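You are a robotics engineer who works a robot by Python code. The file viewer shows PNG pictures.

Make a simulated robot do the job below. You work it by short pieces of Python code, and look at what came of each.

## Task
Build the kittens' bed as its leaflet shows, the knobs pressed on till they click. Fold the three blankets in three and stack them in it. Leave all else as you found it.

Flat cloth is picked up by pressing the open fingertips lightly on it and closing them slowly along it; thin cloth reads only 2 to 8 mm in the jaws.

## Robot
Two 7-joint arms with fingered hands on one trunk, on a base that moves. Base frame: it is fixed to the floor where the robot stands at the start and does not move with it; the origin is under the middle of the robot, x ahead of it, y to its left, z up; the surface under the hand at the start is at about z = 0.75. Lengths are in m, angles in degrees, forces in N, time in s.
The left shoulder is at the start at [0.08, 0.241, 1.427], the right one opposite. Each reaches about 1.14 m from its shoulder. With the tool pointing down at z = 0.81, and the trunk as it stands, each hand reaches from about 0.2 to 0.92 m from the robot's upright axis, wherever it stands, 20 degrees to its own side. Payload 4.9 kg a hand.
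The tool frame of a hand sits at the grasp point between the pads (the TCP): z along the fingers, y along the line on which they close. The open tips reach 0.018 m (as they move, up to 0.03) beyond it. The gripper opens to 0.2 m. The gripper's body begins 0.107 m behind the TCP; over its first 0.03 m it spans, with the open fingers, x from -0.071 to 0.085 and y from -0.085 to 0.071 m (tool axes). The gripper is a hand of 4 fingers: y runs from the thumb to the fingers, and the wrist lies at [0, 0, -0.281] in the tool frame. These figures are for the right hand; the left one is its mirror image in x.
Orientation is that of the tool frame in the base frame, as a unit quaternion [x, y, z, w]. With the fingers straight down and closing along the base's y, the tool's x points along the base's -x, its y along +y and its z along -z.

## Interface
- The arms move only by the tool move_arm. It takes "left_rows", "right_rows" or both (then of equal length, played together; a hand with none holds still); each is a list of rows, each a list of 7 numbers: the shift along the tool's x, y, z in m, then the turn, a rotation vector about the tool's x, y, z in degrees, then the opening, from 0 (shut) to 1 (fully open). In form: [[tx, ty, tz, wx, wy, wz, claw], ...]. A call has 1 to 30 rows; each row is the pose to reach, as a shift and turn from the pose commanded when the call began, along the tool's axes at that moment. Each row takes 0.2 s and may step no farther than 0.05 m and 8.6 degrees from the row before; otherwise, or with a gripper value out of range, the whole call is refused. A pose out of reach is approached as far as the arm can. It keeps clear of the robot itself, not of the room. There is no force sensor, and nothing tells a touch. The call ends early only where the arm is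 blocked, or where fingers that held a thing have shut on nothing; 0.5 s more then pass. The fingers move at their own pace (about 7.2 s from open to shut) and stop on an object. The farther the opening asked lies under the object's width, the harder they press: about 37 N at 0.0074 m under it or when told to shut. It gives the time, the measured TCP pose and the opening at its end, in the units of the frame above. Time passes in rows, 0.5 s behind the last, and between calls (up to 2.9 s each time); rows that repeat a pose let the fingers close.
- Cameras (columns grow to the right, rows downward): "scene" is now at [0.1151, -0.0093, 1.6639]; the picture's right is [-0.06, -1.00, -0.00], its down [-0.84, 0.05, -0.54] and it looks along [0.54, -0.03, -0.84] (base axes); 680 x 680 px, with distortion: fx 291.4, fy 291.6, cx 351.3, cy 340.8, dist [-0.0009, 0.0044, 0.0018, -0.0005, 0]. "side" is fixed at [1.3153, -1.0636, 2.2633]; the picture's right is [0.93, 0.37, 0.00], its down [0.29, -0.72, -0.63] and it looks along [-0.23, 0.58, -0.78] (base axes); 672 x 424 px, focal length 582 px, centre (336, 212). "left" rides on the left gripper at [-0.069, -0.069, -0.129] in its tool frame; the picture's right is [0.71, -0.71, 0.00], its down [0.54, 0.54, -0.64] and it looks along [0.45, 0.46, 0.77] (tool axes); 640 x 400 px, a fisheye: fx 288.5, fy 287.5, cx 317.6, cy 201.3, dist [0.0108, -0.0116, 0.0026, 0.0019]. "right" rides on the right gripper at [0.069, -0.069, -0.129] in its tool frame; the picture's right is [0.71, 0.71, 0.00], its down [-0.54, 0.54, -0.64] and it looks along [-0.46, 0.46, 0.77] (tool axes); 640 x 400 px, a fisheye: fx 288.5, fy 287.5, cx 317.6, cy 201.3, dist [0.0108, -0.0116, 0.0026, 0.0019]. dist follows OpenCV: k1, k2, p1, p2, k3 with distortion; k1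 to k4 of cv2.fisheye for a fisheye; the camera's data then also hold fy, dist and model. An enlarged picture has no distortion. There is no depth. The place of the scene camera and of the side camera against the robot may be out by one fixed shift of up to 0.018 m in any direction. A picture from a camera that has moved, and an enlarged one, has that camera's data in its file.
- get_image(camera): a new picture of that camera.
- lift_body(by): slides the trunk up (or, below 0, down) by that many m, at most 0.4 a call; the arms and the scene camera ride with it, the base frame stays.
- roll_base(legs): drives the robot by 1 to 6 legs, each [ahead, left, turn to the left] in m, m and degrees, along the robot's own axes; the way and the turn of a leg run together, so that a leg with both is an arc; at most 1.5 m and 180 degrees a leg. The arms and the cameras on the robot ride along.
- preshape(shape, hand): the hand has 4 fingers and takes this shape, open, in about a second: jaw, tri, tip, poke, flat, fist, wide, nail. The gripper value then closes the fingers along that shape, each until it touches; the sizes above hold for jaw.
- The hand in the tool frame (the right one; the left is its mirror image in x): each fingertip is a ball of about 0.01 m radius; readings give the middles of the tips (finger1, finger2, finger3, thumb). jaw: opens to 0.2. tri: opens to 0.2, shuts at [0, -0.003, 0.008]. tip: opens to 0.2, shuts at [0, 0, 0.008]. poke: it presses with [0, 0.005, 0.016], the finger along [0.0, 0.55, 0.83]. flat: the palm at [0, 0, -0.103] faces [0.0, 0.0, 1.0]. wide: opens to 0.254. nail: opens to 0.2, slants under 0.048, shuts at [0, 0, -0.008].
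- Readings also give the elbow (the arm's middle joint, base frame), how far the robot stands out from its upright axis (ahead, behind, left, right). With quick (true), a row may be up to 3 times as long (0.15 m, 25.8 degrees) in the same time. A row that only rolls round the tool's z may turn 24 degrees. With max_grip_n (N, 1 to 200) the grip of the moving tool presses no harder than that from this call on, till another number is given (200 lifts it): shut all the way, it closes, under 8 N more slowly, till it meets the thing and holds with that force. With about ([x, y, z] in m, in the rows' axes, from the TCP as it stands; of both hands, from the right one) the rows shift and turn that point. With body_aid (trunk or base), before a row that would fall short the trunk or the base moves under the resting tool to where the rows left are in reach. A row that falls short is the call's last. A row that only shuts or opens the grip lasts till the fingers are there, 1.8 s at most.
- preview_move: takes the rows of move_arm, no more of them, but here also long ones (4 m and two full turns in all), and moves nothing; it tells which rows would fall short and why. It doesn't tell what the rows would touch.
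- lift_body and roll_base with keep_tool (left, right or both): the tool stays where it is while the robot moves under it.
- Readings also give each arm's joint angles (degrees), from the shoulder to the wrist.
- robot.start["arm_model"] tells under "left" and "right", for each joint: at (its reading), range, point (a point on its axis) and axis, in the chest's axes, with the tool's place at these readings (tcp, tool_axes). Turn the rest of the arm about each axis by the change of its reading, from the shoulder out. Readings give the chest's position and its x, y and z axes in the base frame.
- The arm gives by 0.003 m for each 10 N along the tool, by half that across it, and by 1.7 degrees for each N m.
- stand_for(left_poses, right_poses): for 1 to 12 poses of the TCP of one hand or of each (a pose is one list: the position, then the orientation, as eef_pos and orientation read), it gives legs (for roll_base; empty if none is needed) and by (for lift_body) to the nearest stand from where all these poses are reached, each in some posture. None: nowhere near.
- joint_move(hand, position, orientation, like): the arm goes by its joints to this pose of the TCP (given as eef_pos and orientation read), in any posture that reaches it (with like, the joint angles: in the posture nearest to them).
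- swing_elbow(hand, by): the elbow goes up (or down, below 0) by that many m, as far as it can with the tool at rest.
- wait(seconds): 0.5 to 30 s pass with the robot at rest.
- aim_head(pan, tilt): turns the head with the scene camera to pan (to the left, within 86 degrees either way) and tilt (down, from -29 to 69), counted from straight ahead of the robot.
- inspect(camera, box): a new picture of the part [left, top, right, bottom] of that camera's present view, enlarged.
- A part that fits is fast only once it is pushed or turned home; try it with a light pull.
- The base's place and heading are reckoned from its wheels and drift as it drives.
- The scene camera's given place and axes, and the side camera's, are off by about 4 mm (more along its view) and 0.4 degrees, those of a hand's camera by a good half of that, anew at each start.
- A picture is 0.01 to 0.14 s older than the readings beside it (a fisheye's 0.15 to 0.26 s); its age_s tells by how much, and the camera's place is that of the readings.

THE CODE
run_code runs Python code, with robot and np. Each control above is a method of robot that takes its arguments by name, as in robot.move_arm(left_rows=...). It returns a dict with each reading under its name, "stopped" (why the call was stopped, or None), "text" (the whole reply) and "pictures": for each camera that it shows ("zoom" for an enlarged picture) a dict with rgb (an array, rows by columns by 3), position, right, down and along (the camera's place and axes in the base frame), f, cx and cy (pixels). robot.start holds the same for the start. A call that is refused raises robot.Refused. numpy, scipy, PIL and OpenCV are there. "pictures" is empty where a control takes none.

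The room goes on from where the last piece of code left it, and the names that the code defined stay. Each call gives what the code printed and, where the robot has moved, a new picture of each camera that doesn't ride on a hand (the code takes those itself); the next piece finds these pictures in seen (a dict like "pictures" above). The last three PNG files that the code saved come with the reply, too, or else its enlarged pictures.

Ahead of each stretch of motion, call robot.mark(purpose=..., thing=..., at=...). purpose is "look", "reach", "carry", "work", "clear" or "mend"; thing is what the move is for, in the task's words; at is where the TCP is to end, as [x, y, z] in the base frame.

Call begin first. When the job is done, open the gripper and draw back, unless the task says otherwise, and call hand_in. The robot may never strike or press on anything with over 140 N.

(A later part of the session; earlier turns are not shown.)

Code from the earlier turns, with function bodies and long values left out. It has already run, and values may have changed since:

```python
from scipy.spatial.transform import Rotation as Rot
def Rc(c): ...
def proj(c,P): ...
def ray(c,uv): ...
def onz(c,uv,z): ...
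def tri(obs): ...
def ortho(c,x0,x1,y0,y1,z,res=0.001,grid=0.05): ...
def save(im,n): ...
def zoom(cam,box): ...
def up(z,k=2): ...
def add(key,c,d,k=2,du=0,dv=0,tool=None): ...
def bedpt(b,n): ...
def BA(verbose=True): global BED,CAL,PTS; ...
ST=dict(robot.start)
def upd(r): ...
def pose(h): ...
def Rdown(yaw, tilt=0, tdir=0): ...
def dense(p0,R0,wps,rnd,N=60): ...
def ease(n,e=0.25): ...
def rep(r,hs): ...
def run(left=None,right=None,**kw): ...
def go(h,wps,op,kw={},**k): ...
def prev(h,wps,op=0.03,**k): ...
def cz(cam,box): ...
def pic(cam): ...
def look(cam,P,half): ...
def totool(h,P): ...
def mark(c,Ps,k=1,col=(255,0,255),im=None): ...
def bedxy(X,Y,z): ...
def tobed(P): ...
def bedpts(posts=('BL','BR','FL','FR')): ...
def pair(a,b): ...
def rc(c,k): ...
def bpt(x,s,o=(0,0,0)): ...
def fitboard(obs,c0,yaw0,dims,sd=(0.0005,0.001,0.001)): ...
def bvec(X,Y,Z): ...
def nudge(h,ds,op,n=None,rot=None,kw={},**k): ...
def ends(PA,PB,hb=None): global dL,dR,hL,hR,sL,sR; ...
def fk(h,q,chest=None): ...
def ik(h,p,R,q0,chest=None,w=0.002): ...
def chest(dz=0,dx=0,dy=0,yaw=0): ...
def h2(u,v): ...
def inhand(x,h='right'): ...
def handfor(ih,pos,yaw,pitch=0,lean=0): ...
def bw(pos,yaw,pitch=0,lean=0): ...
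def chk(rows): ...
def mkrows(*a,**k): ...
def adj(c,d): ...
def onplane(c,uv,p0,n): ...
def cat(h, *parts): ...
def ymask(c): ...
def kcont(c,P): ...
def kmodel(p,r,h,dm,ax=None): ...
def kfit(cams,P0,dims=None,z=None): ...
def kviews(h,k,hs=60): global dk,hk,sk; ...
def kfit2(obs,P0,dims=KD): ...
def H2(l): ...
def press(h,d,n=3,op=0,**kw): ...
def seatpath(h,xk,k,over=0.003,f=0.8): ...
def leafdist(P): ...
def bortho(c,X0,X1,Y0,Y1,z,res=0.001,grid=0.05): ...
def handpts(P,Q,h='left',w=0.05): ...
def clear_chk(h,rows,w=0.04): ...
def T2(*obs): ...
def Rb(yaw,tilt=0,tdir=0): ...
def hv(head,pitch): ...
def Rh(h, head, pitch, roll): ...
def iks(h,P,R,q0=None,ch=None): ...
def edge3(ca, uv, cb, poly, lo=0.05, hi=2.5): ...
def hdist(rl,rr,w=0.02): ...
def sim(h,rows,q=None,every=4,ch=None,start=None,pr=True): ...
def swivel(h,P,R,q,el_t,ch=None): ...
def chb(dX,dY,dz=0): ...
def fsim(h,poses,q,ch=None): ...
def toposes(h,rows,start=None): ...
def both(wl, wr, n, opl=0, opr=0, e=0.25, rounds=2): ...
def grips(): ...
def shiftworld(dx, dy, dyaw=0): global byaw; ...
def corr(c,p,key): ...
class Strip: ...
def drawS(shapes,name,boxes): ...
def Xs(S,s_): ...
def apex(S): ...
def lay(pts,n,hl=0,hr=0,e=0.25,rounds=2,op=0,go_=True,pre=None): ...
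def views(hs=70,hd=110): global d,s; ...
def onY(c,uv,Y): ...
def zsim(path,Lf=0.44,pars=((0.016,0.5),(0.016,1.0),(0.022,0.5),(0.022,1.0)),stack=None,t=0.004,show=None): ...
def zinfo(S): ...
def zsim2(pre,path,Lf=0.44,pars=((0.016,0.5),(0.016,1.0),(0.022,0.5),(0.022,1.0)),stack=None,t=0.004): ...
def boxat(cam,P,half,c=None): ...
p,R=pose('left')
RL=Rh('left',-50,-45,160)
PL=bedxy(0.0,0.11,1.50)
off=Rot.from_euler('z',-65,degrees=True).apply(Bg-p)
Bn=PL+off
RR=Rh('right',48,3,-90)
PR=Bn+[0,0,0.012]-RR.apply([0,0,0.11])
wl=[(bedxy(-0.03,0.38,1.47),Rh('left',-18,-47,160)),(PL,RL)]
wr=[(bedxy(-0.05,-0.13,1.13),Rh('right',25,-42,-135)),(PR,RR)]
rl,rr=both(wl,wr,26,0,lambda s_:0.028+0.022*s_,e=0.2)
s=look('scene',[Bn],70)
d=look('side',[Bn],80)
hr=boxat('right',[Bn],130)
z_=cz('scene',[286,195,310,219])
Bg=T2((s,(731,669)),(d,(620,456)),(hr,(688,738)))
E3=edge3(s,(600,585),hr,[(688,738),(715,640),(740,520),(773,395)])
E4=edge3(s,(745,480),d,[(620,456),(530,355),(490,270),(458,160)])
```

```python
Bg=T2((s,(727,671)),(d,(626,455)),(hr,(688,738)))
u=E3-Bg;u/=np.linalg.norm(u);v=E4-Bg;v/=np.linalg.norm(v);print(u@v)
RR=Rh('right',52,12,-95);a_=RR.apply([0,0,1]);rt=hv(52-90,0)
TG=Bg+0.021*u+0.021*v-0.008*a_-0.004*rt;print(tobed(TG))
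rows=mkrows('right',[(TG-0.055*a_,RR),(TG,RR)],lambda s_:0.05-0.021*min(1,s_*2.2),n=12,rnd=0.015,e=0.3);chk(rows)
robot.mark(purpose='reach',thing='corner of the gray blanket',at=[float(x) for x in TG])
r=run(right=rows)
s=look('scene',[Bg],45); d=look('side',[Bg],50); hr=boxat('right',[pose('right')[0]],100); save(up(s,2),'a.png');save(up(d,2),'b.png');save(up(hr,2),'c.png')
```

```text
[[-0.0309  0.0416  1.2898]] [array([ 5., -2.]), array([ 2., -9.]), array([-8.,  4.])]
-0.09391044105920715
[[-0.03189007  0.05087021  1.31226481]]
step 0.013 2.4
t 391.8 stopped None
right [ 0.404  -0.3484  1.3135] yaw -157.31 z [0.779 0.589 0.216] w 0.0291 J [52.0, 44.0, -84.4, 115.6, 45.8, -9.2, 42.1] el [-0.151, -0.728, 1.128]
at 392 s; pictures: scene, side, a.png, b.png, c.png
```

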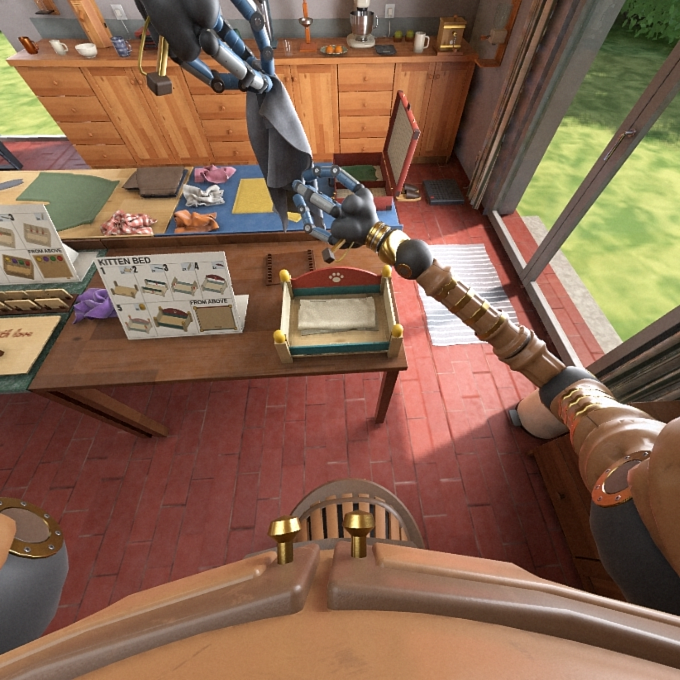

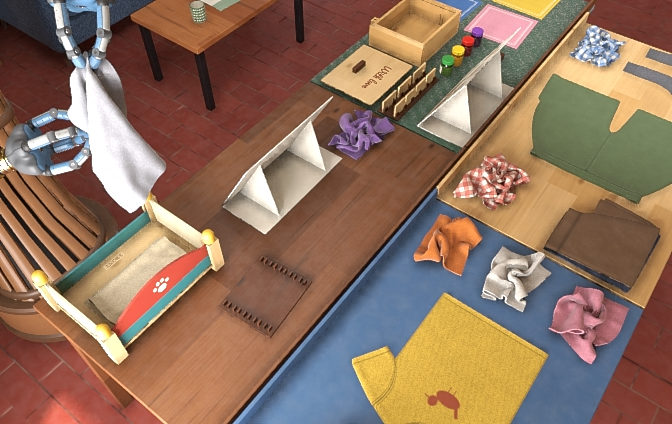

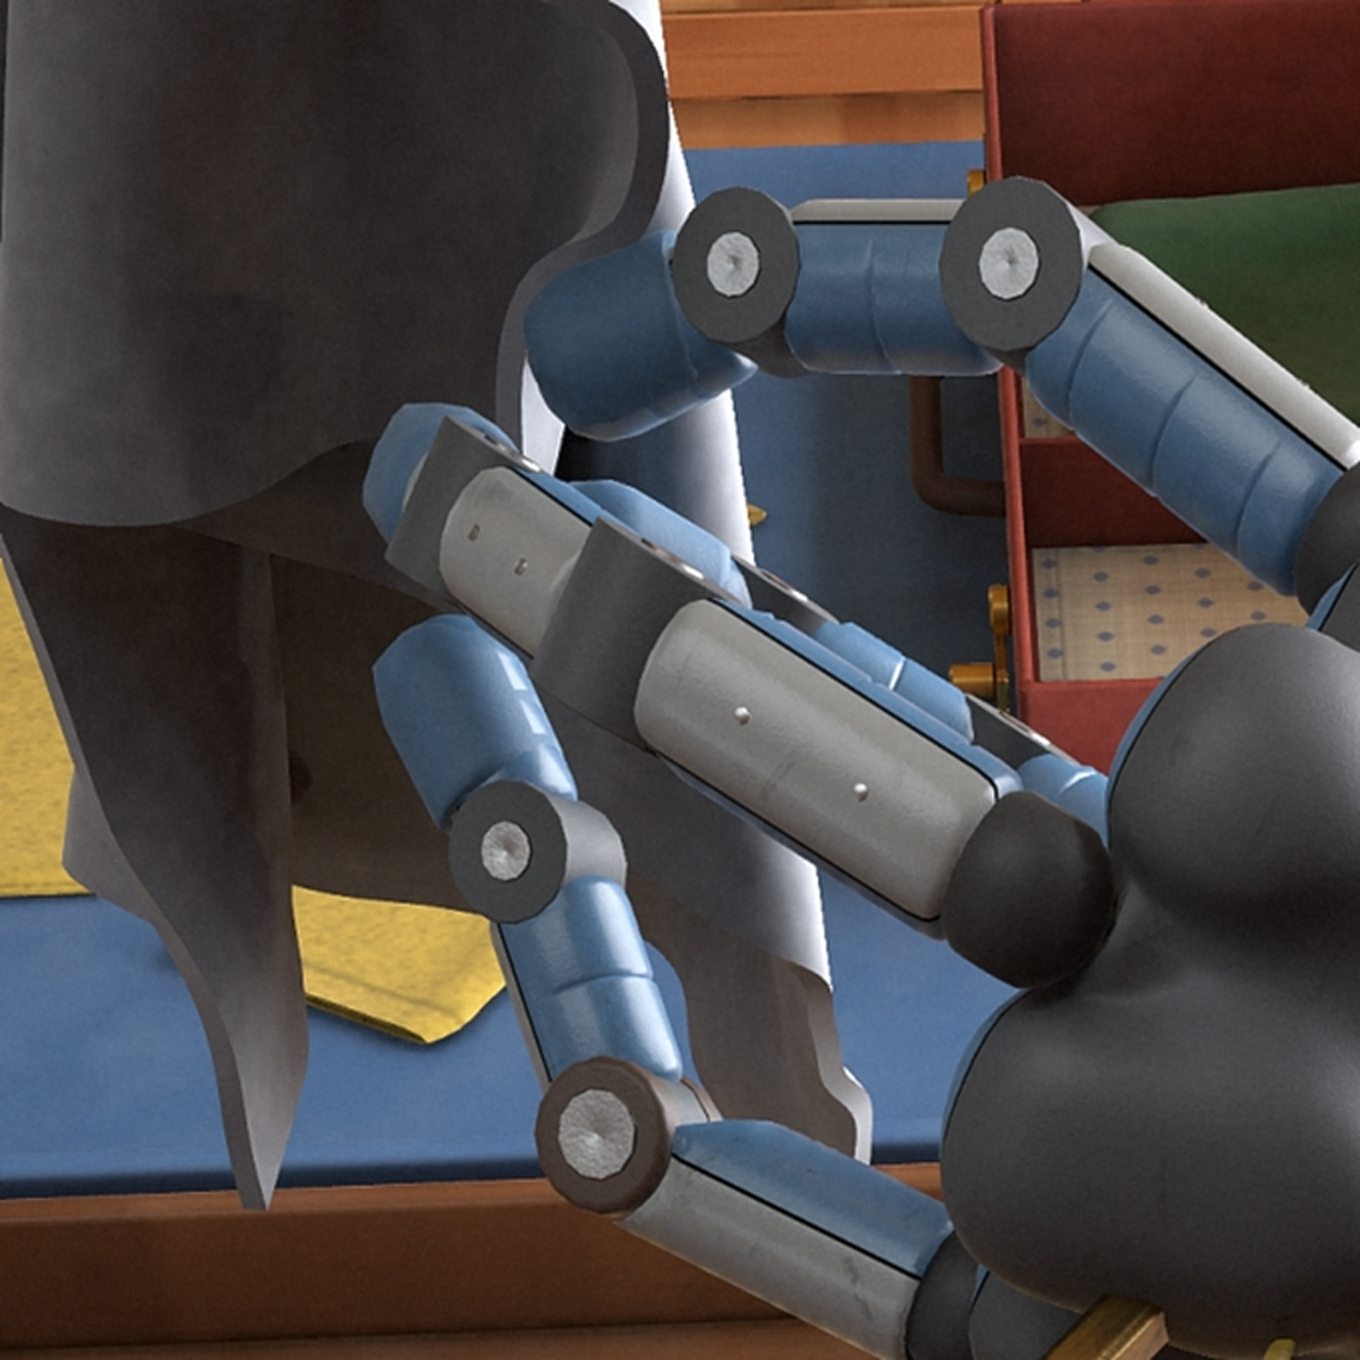

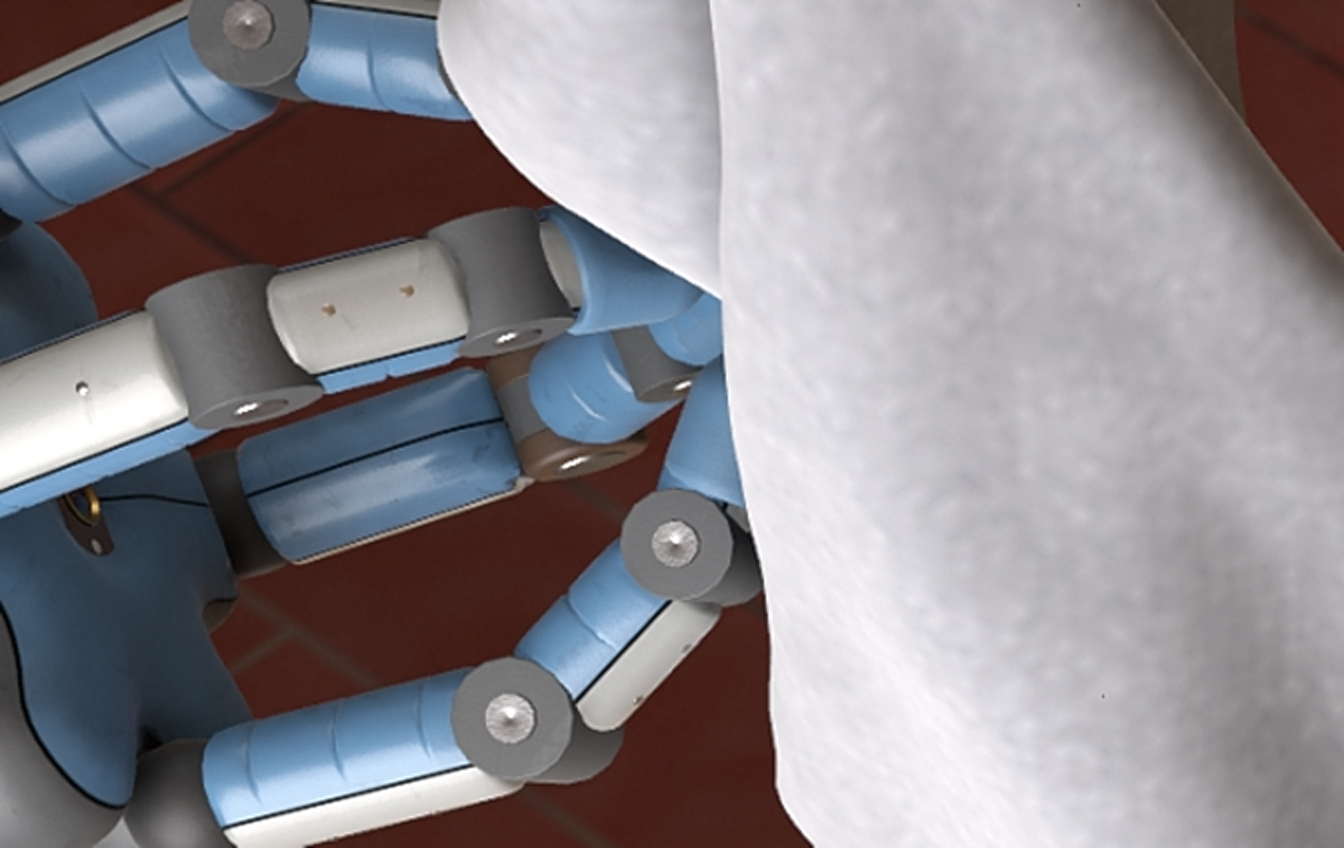

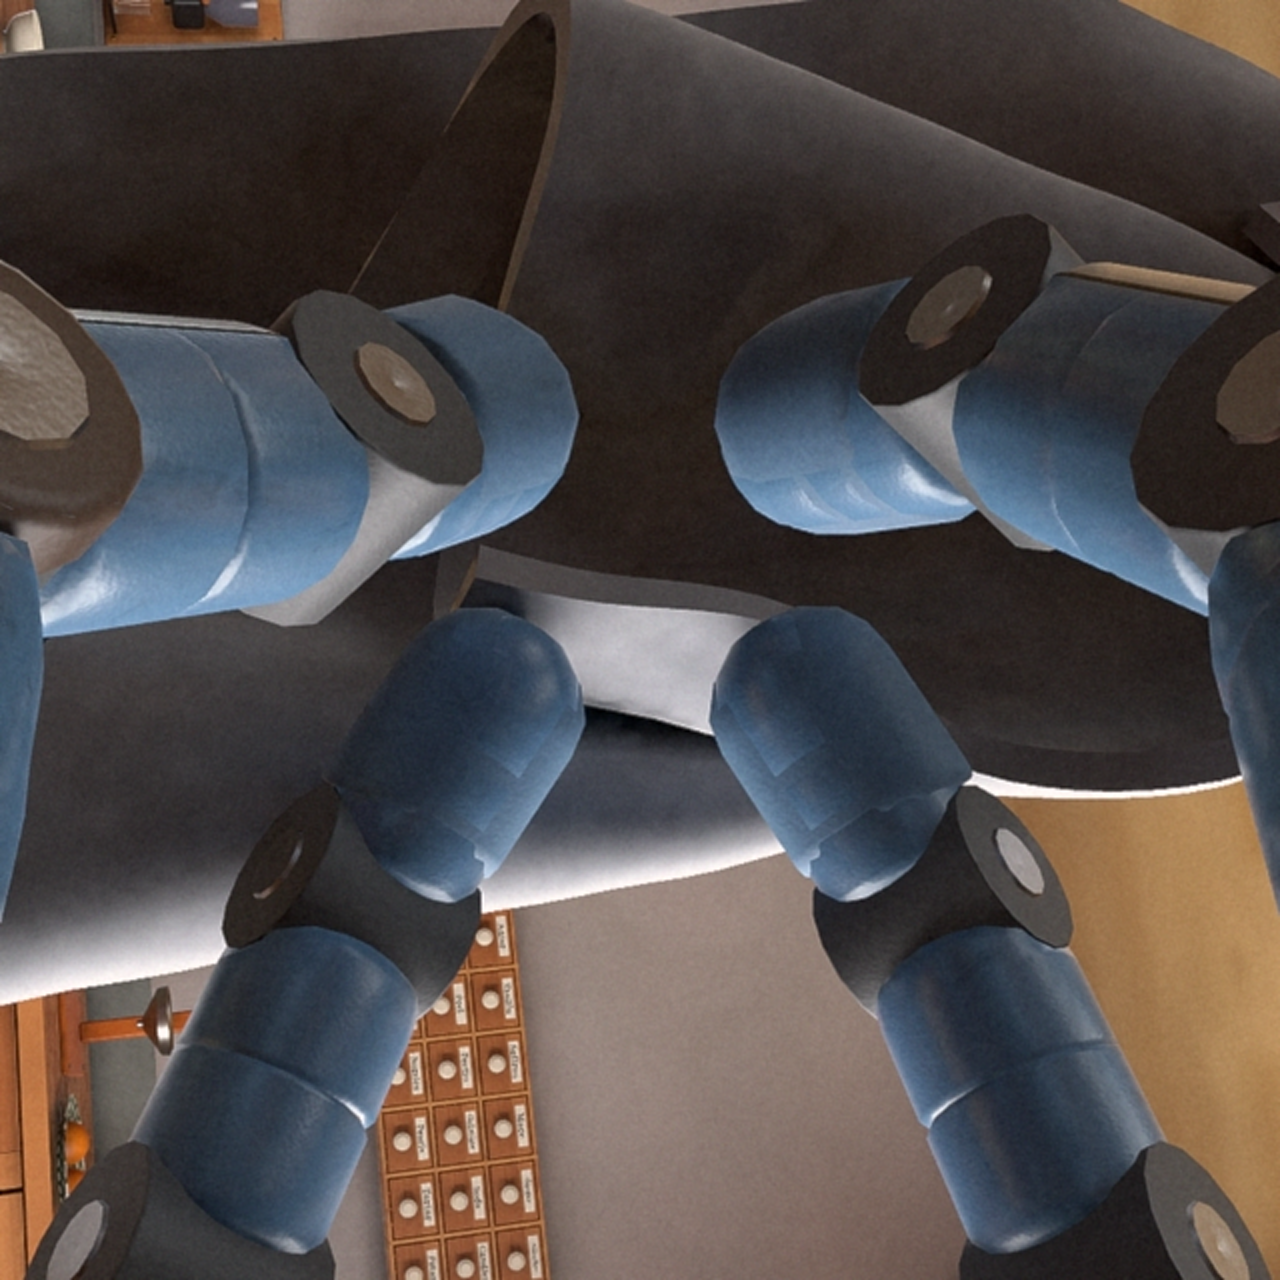

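```python
p,R=pose('right')
robot.mark(purpose='mend',thing='corner of the gray blanket',at=[float(x) for x in p-0.045*a_+0.006*rt])
r=go('right',[(p-0.045*a_+0.006*rt,RR)],0.032,n=7)
robot.wait(seconds=1.0)
s=look('scene',[Bg],45); d=look('side',[Bg],50); hr=boxat('right',[pose('right')[0]],100); save(up(s,2),'a.png');save(up(d,2),'b.png');save(up(hr,2),'c.png')
```

```text
t 393.6 stopped None
right [ 0.3718 -0.3801  1.3042] yaw -157.26 z [0.784 0.585 0.208] w 0.0328 J [60.5, 46.2, -90.9, 119.6, 47.8, -7.2, 41.7] el [-0.191, -0.758, 1.137]
at 395 s; pictures: scene, side, a.png, b.png, c.png
```

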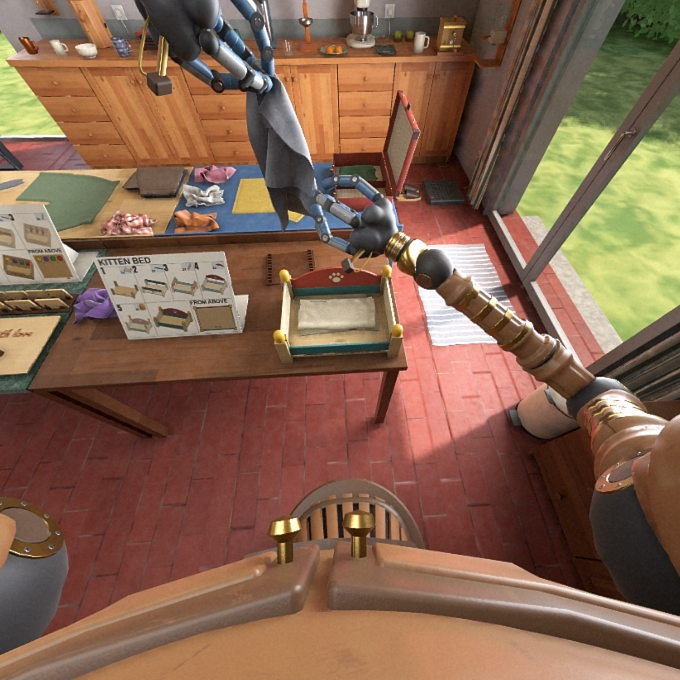

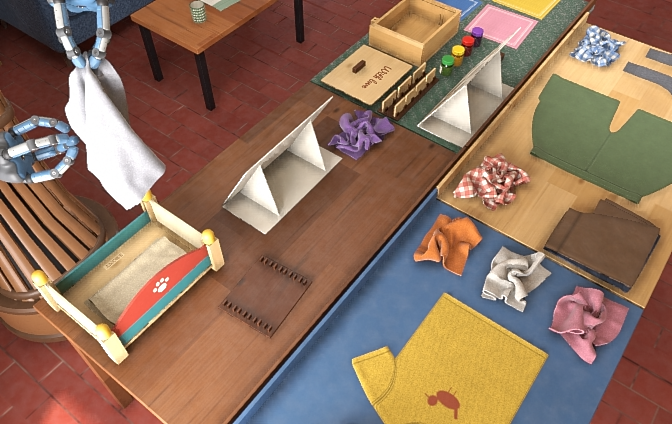

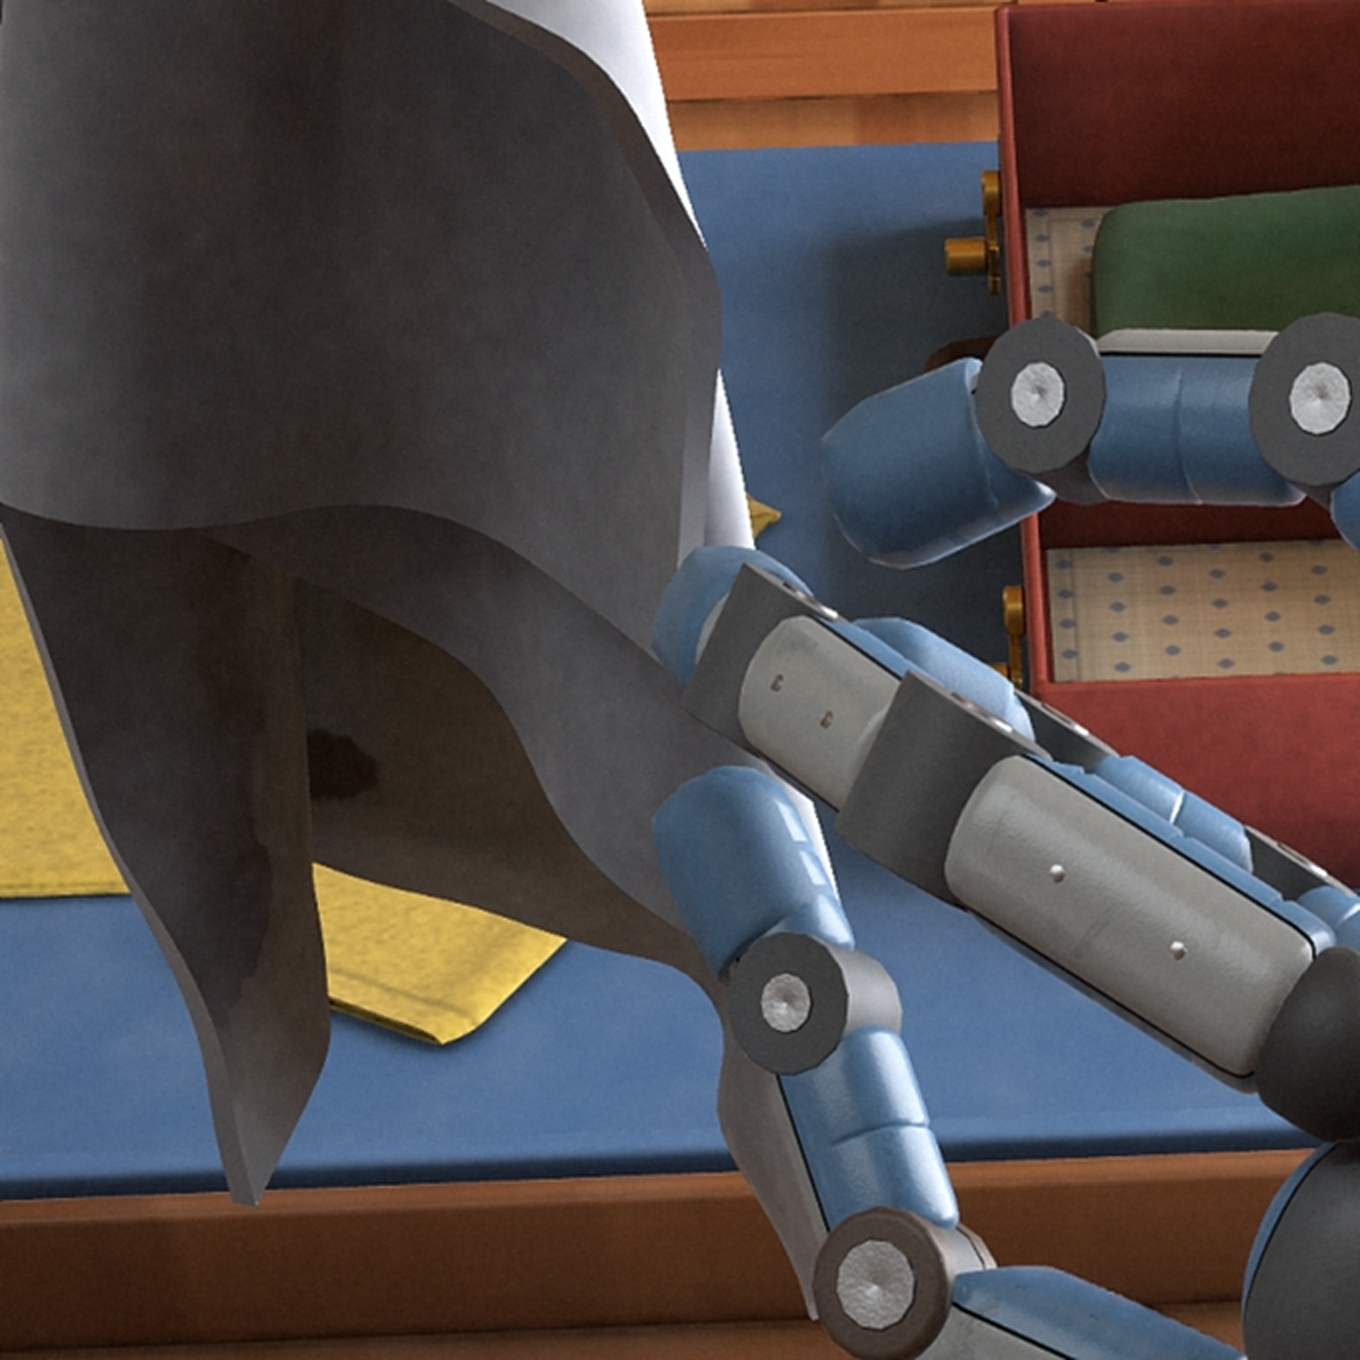

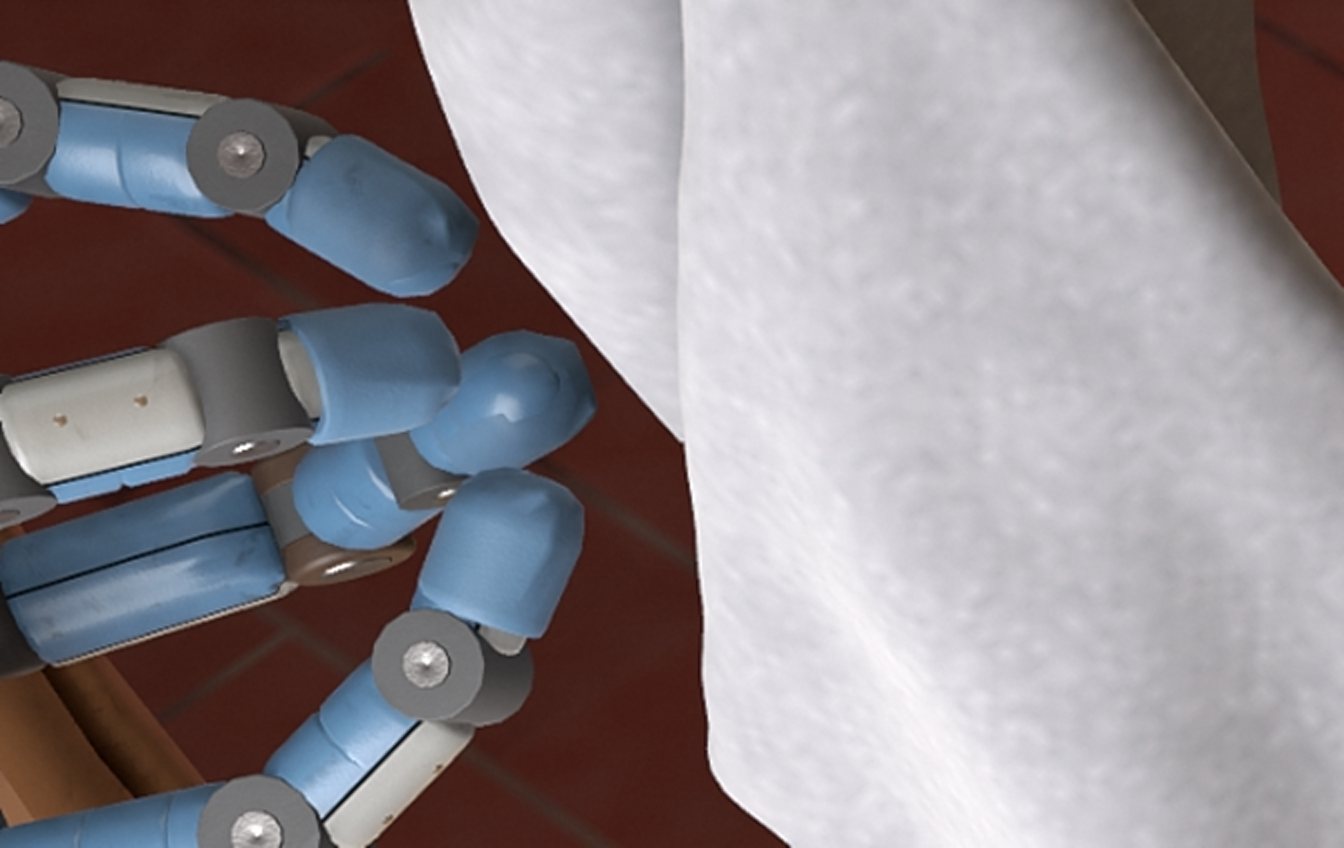

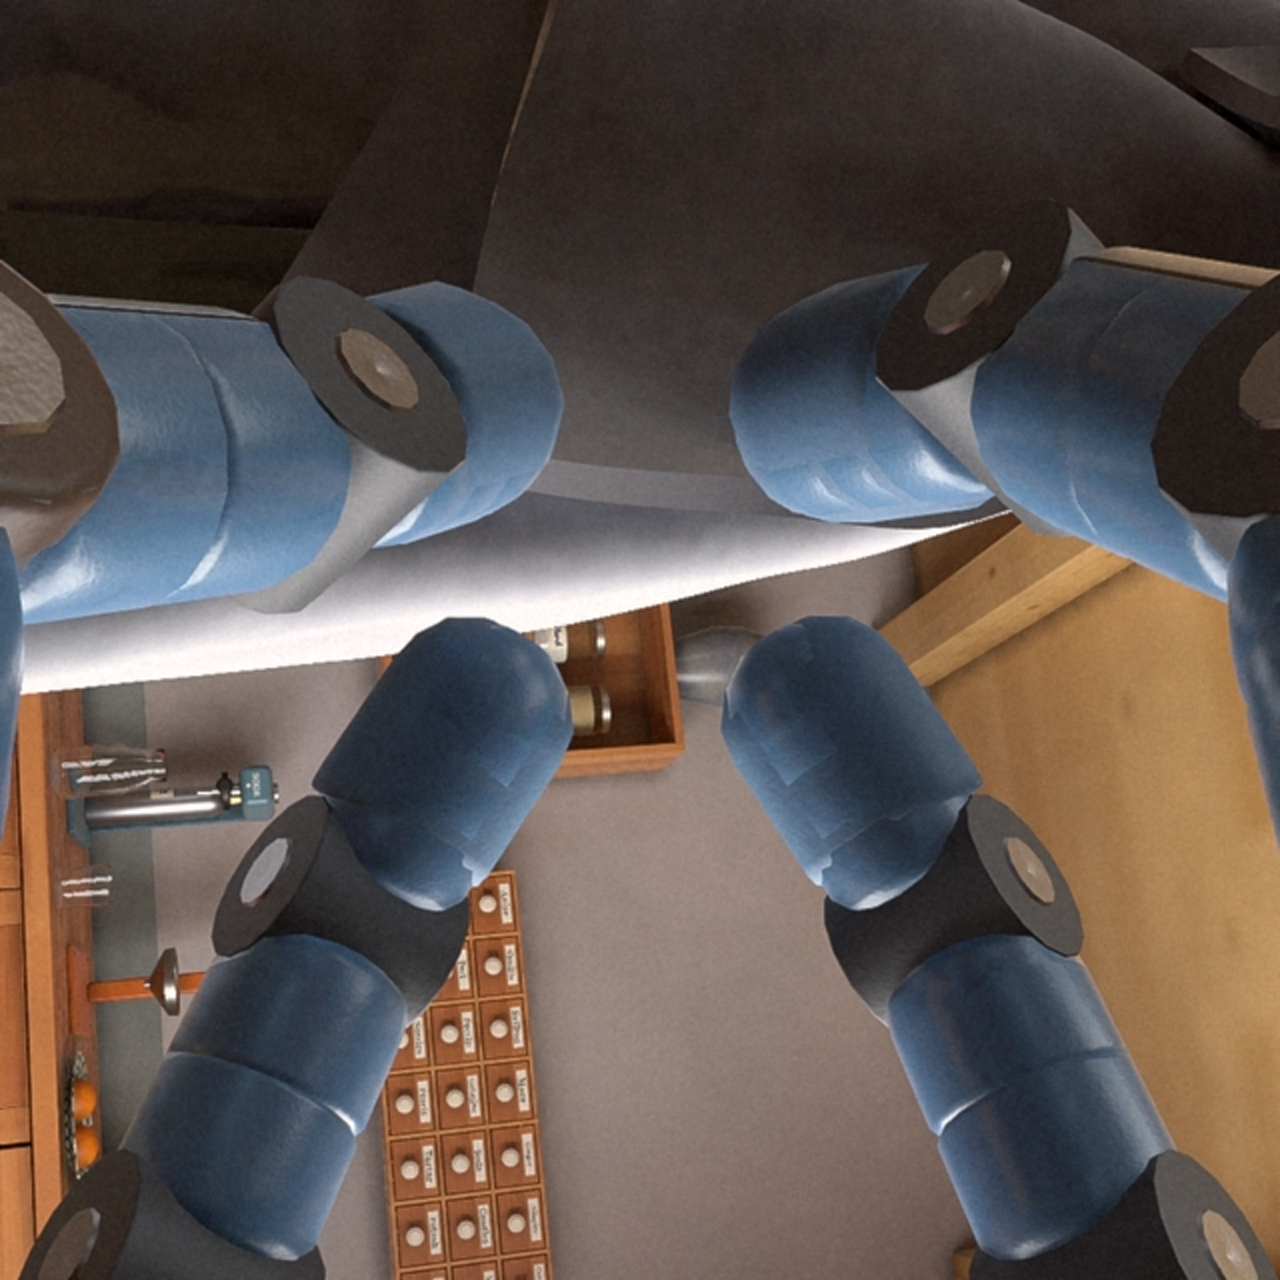

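```python
def hf(h,P):
    p,R=pose(h);a=R.apply([0,0,1]);rt=np.cross(a,[0,0,1.]);rt/=np.linalg.norm(rt);u=np.cross(rt,a)
    return (np.array([a,rt,u])@(np.atleast_2d(P)-p).T).T.round(4)
ft=ST['right_fingertips'];print(ft)
FT=np.array(list(ft.values()) if isinstance(ft,dict) else ft);print(hf('right',FT))
for c_ in (s,d,hr): print((proj(c_,FT)*2).round())
sp=[(675,690),(690,560),(700,400),(703,290),(660,200),(600,85)];dp=[(685,443),(600,350),(495,232),(460,160),(410,0)]
for uv in [(540,477),(650,487),(760,497),(900,518)]:
    A_=edge3(hr,uv,s,sp,0.1,0.4);B_=edge3(hr,uv,d,dp,0.1,0.4);print(uv,hf('right',A_),hf('right',B_))
sp2=[(720,370),(752,550),(820,830),(850,950)];dp2=[(682,200),(680,350),(690,480),(700,600),(712,770)]
for uv in [(200,678),(450,645),(650,608),(800,567)]:
    A_=edge3(hr,uv,s,sp2,0.1,0.4);B_=edge3(hr,uv,d,dp2,0.1,0.4);print('fold',uv,hf('right',A_),hf('right',B_))
```

```text
[[0.0247, 0.0005, 0.0076], [0.0004, 0.0264, 0.0084], [-0.0259, -0.0003, 0.0072], [-0.0002, -0.0265, 0.0076]]
[[-0.3189 -0.5126 -1.2578]
 [-0.3226 -0.5479 -1.2562]
 [-0.3591 -0.5422 -1.2497]
 [-0.3542 -0.5059 -1.2503]]
[[ 362. 5092.]
 [ 301. 5197.]
 [ 397. 5253.]
 [ 457. 5142.]]
[[1665. 2156.]
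 [1645. 2074.]
 [1537. 2112.]
 [1558. 2196.]]
[[4882. 1700.]
 [4653. 1732.]
 [4451. 1596.]
 [4669. 1560.]]
[-0.026  0.04   1.301] 0.1
[-0.032  0.038  1.3  ] 0.6
(540, 477) [[ 0.0385  0.0056 -0.0112]] [[ 0.0334  0.0024 -0.0111]]
[-0.028  0.038  1.314] 1.2
[-0.035  0.036  1.312] 0.9
(650, 487) [[0.0382 0.0055 0.0017]] [[0.0323 0.0018 0.0013]]
[-0.03   0.036  1.327] 0.4
[-0.036  0.034  1.324] 1.0
(760, 497) [[0.0384 0.0059 0.0147]] [[0.0321 0.0019 0.0138]]
[-0.027  0.033  1.344] 0.7
[-0.037  0.03   1.34 ] 0.8
(900, 518) [[0.0414 0.0092 0.0323]] [[0.0323 0.0033 0.0301]]
[0.027 0.031 1.26 ] 0.3
[-0.012  0.022  1.261] 1.3
fold (200, 678) [[ 0.0552  0.0534 -0.0571]] [[ 0.0251  0.0283 -0.0493]]
[0.034 0.036 1.296] 0.4
[-0.004  0.026  1.292] 1.1
fold (450, 645) [[ 0.0706  0.0564 -0.0234]] [[ 0.0392  0.0318 -0.0211]]
[0.001 0.031 1.319] 19.6
[0.002 0.031 1.319] 1.0
fold (650, 608) [[0.0515 0.0328 0.0043]] [[0.0523 0.0334 0.0044]]
[-0.024  0.029  1.332] 25.4
[0.005 0.037 1.342] 1.1
fold (800, 567) [[0.0376 0.0148 0.0207]] [[0.0637 0.0327 0.0254]]
at 395 s; pictures: none, as the robot has not moved
```

```python
p,R=pose('right');FTw=p+R.apply(FT)
for c_ in (s,d): print((proj(c_,FTw)*2).round().tolist())
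TG=p+0.047*a_+0.003*rt+[0,0,-0.002]
robot.mark(purpose='reach',thing='corner of the gray blanket',at=[float(x) for x in TG])
r=go('right',[(p+0.01*a_+0.003*rt,RR),(TG,RR)],0.037,n=8,e=0.3)
s=look('scene',[Bg],45); hr=boxat('right',[pose('right')[0]],100); save(up(s,2),'a.png');save(up(hr,2),'c.png')
```

```text
[[763.0, 609.0], [914.0, 463.0], [908.0, 683.0], [753.0, 822.0]]
[[403.0, 242.0], [388.0, 362.0], [504.0, 522.0], [521.0, 392.0]]
t 396.6 stopped None
right [ 0.4109 -0.3545  1.3116] yaw -156.77 z [0.785 0.585 0.203] w 0.0375 J [51.7, 44.5, -83.8, 114.9, 46.3, -9.8, 42.1] el [-0.148, -0.73, 1.131]
at 397 s; pictures: scene, side, a.png, c.png
```

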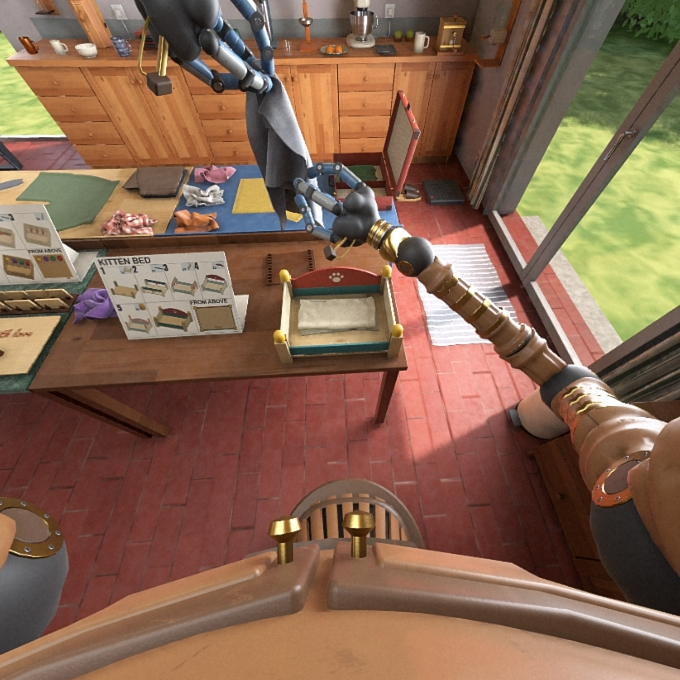

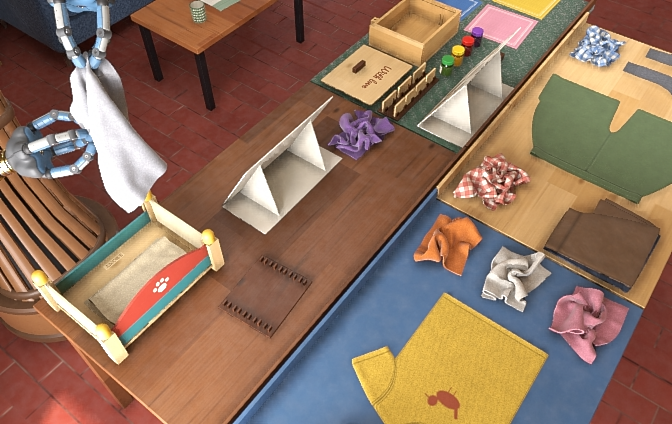

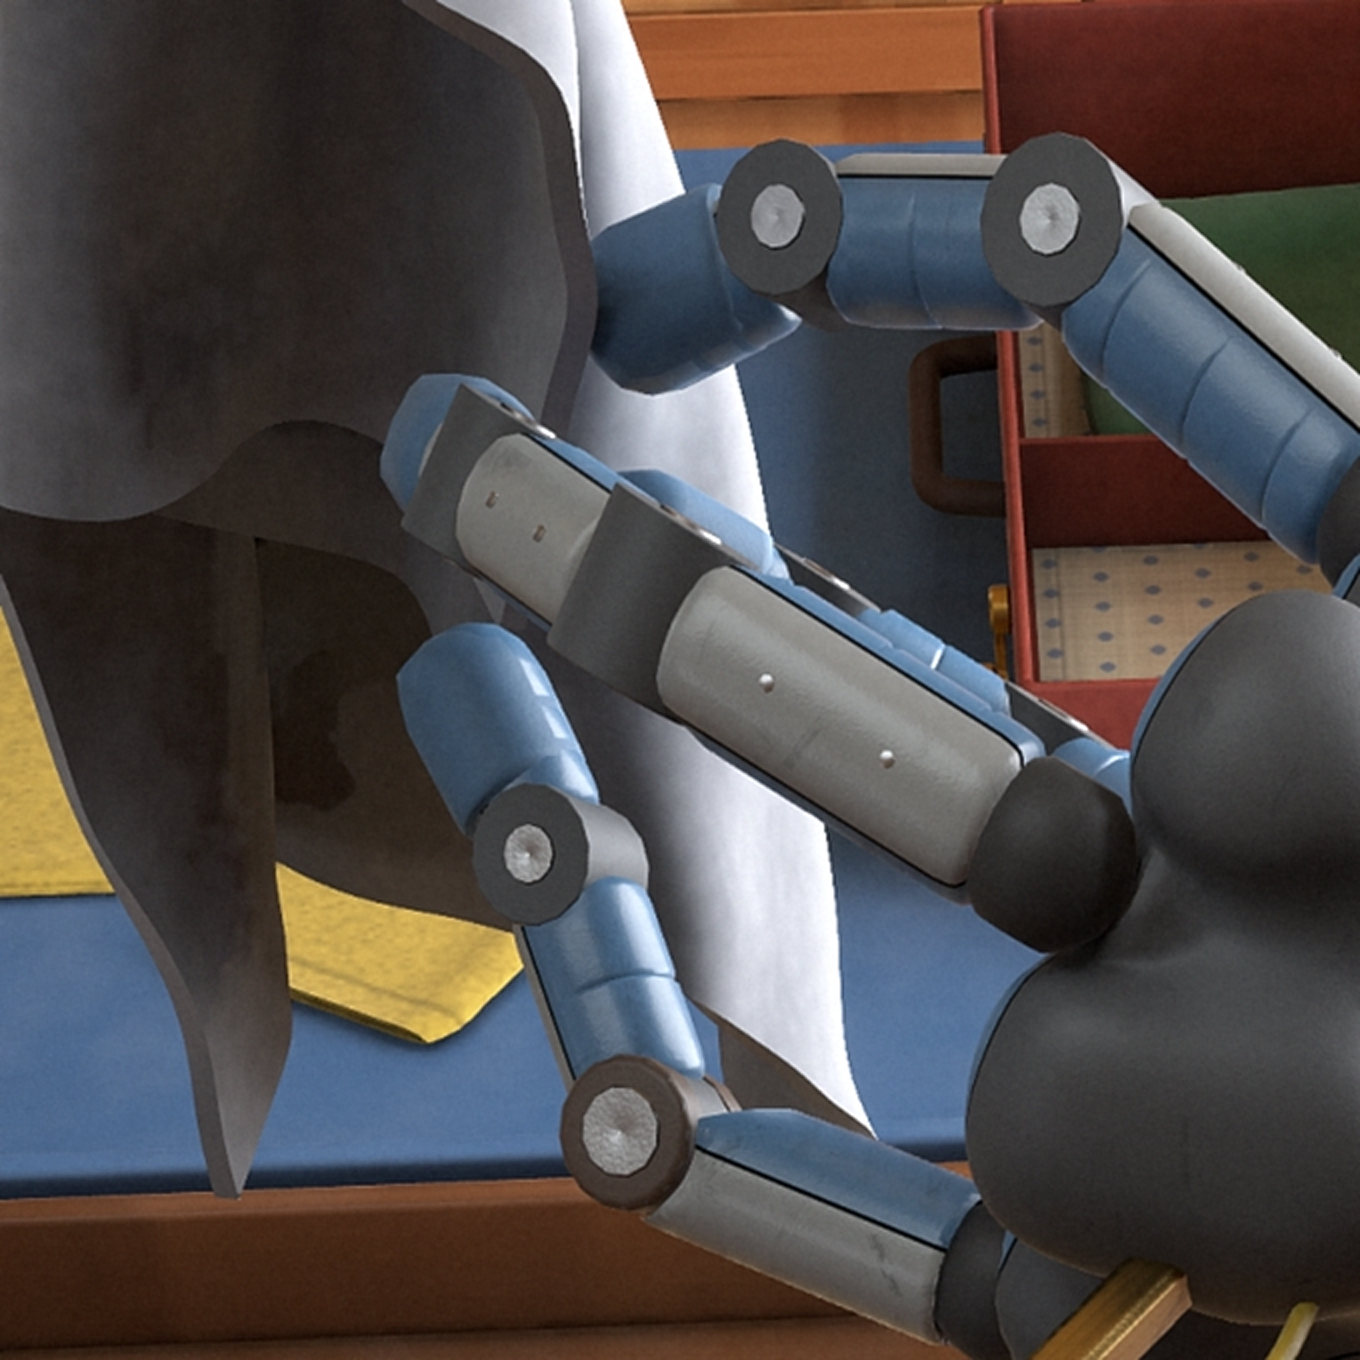

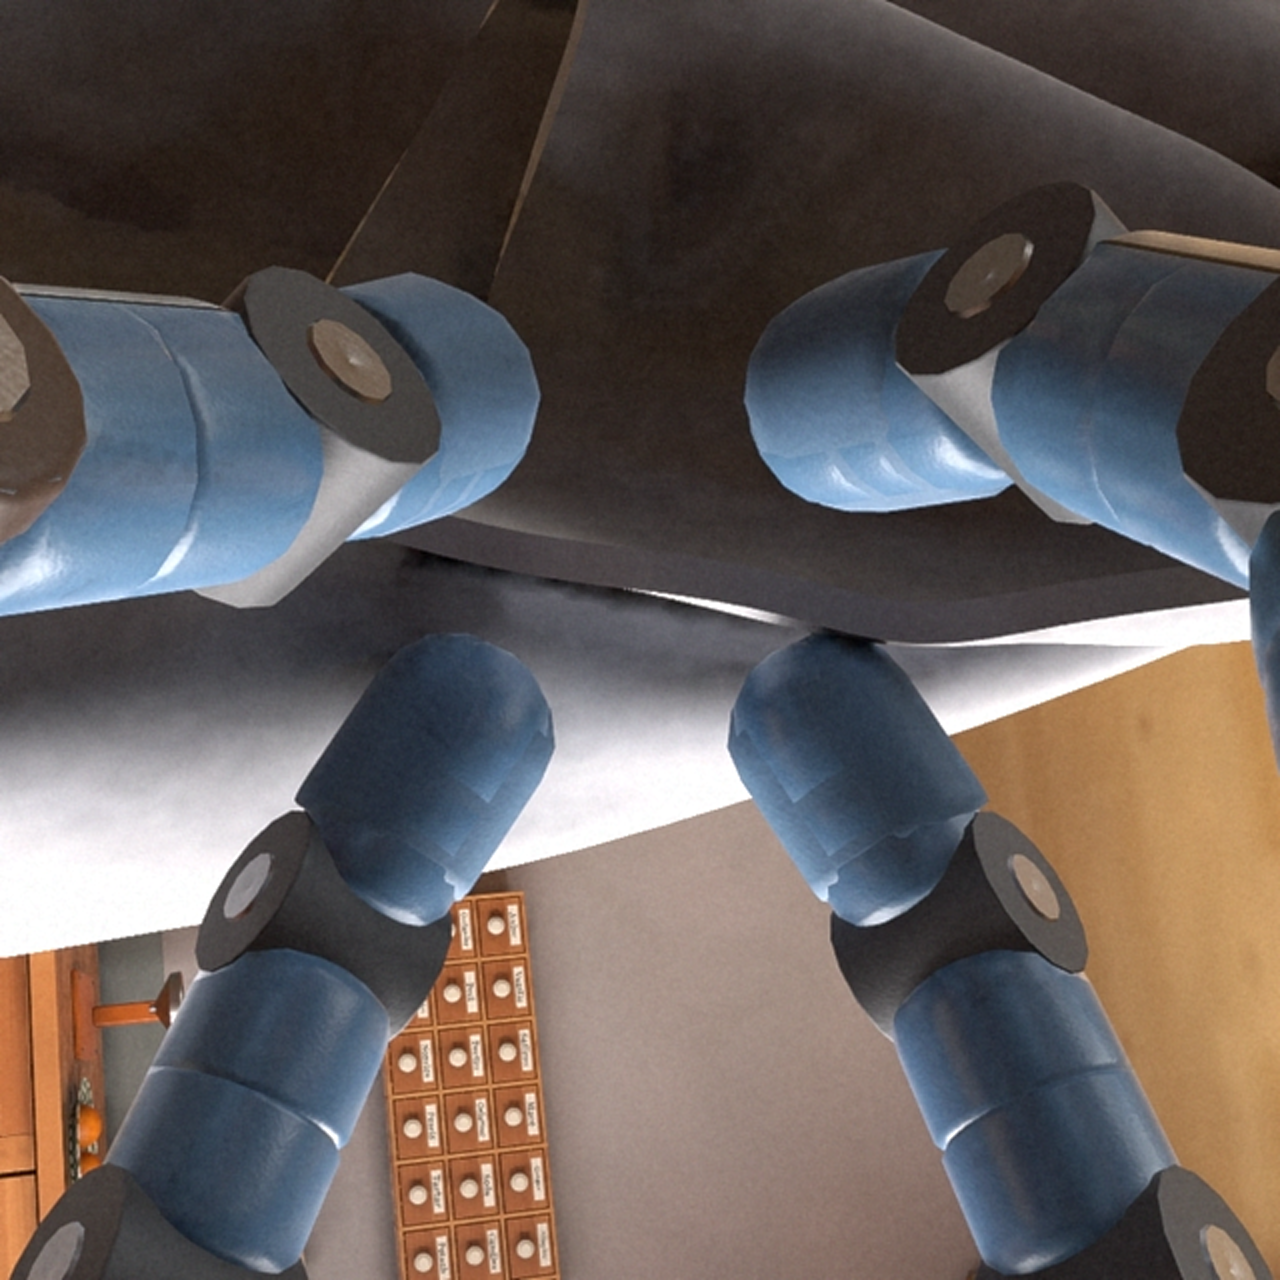

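```python
s=look('scene',[Bg],45); d=look('side',[Bg],50); hr=boxat('right',[pose('right')[0]],100); save(up(s,2),'a.png');save(up(d,2),'b.png');save(up(hr,2),'c.png')
sp=[(497,622),(520,540),(560,410),(582,300),(562,170),(545,80)]
for uv in [(420,533),(540,552),(650,570),(780,595),(900,615)]:
    A_=edge3(hr,uv,s,sp,0.1,0.4);print(uv,hf('right',A_))
```

```text
[-0.006  0.066  1.293] 0.3
(420, 533) [[ 0.0215  0.0027 -0.0231]]
[-0.012  0.062  1.305] 0.9
(540, 552) [[ 0.0172  0.0012 -0.0101]]
[-0.017  0.058  1.316] 0.2
(650, 570) [[ 0.0135 -0.0001  0.0014]]
[-0.021  0.053  1.328] 0.9
(780, 595) [[ 0.0099 -0.0007  0.0147]]
[-0.024  0.05   1.34 ] 0.8
(900, 615) [[ 0.0079 -0.0006  0.0269]]
at 398 s; pictures: a.png, b.png, c.png
```

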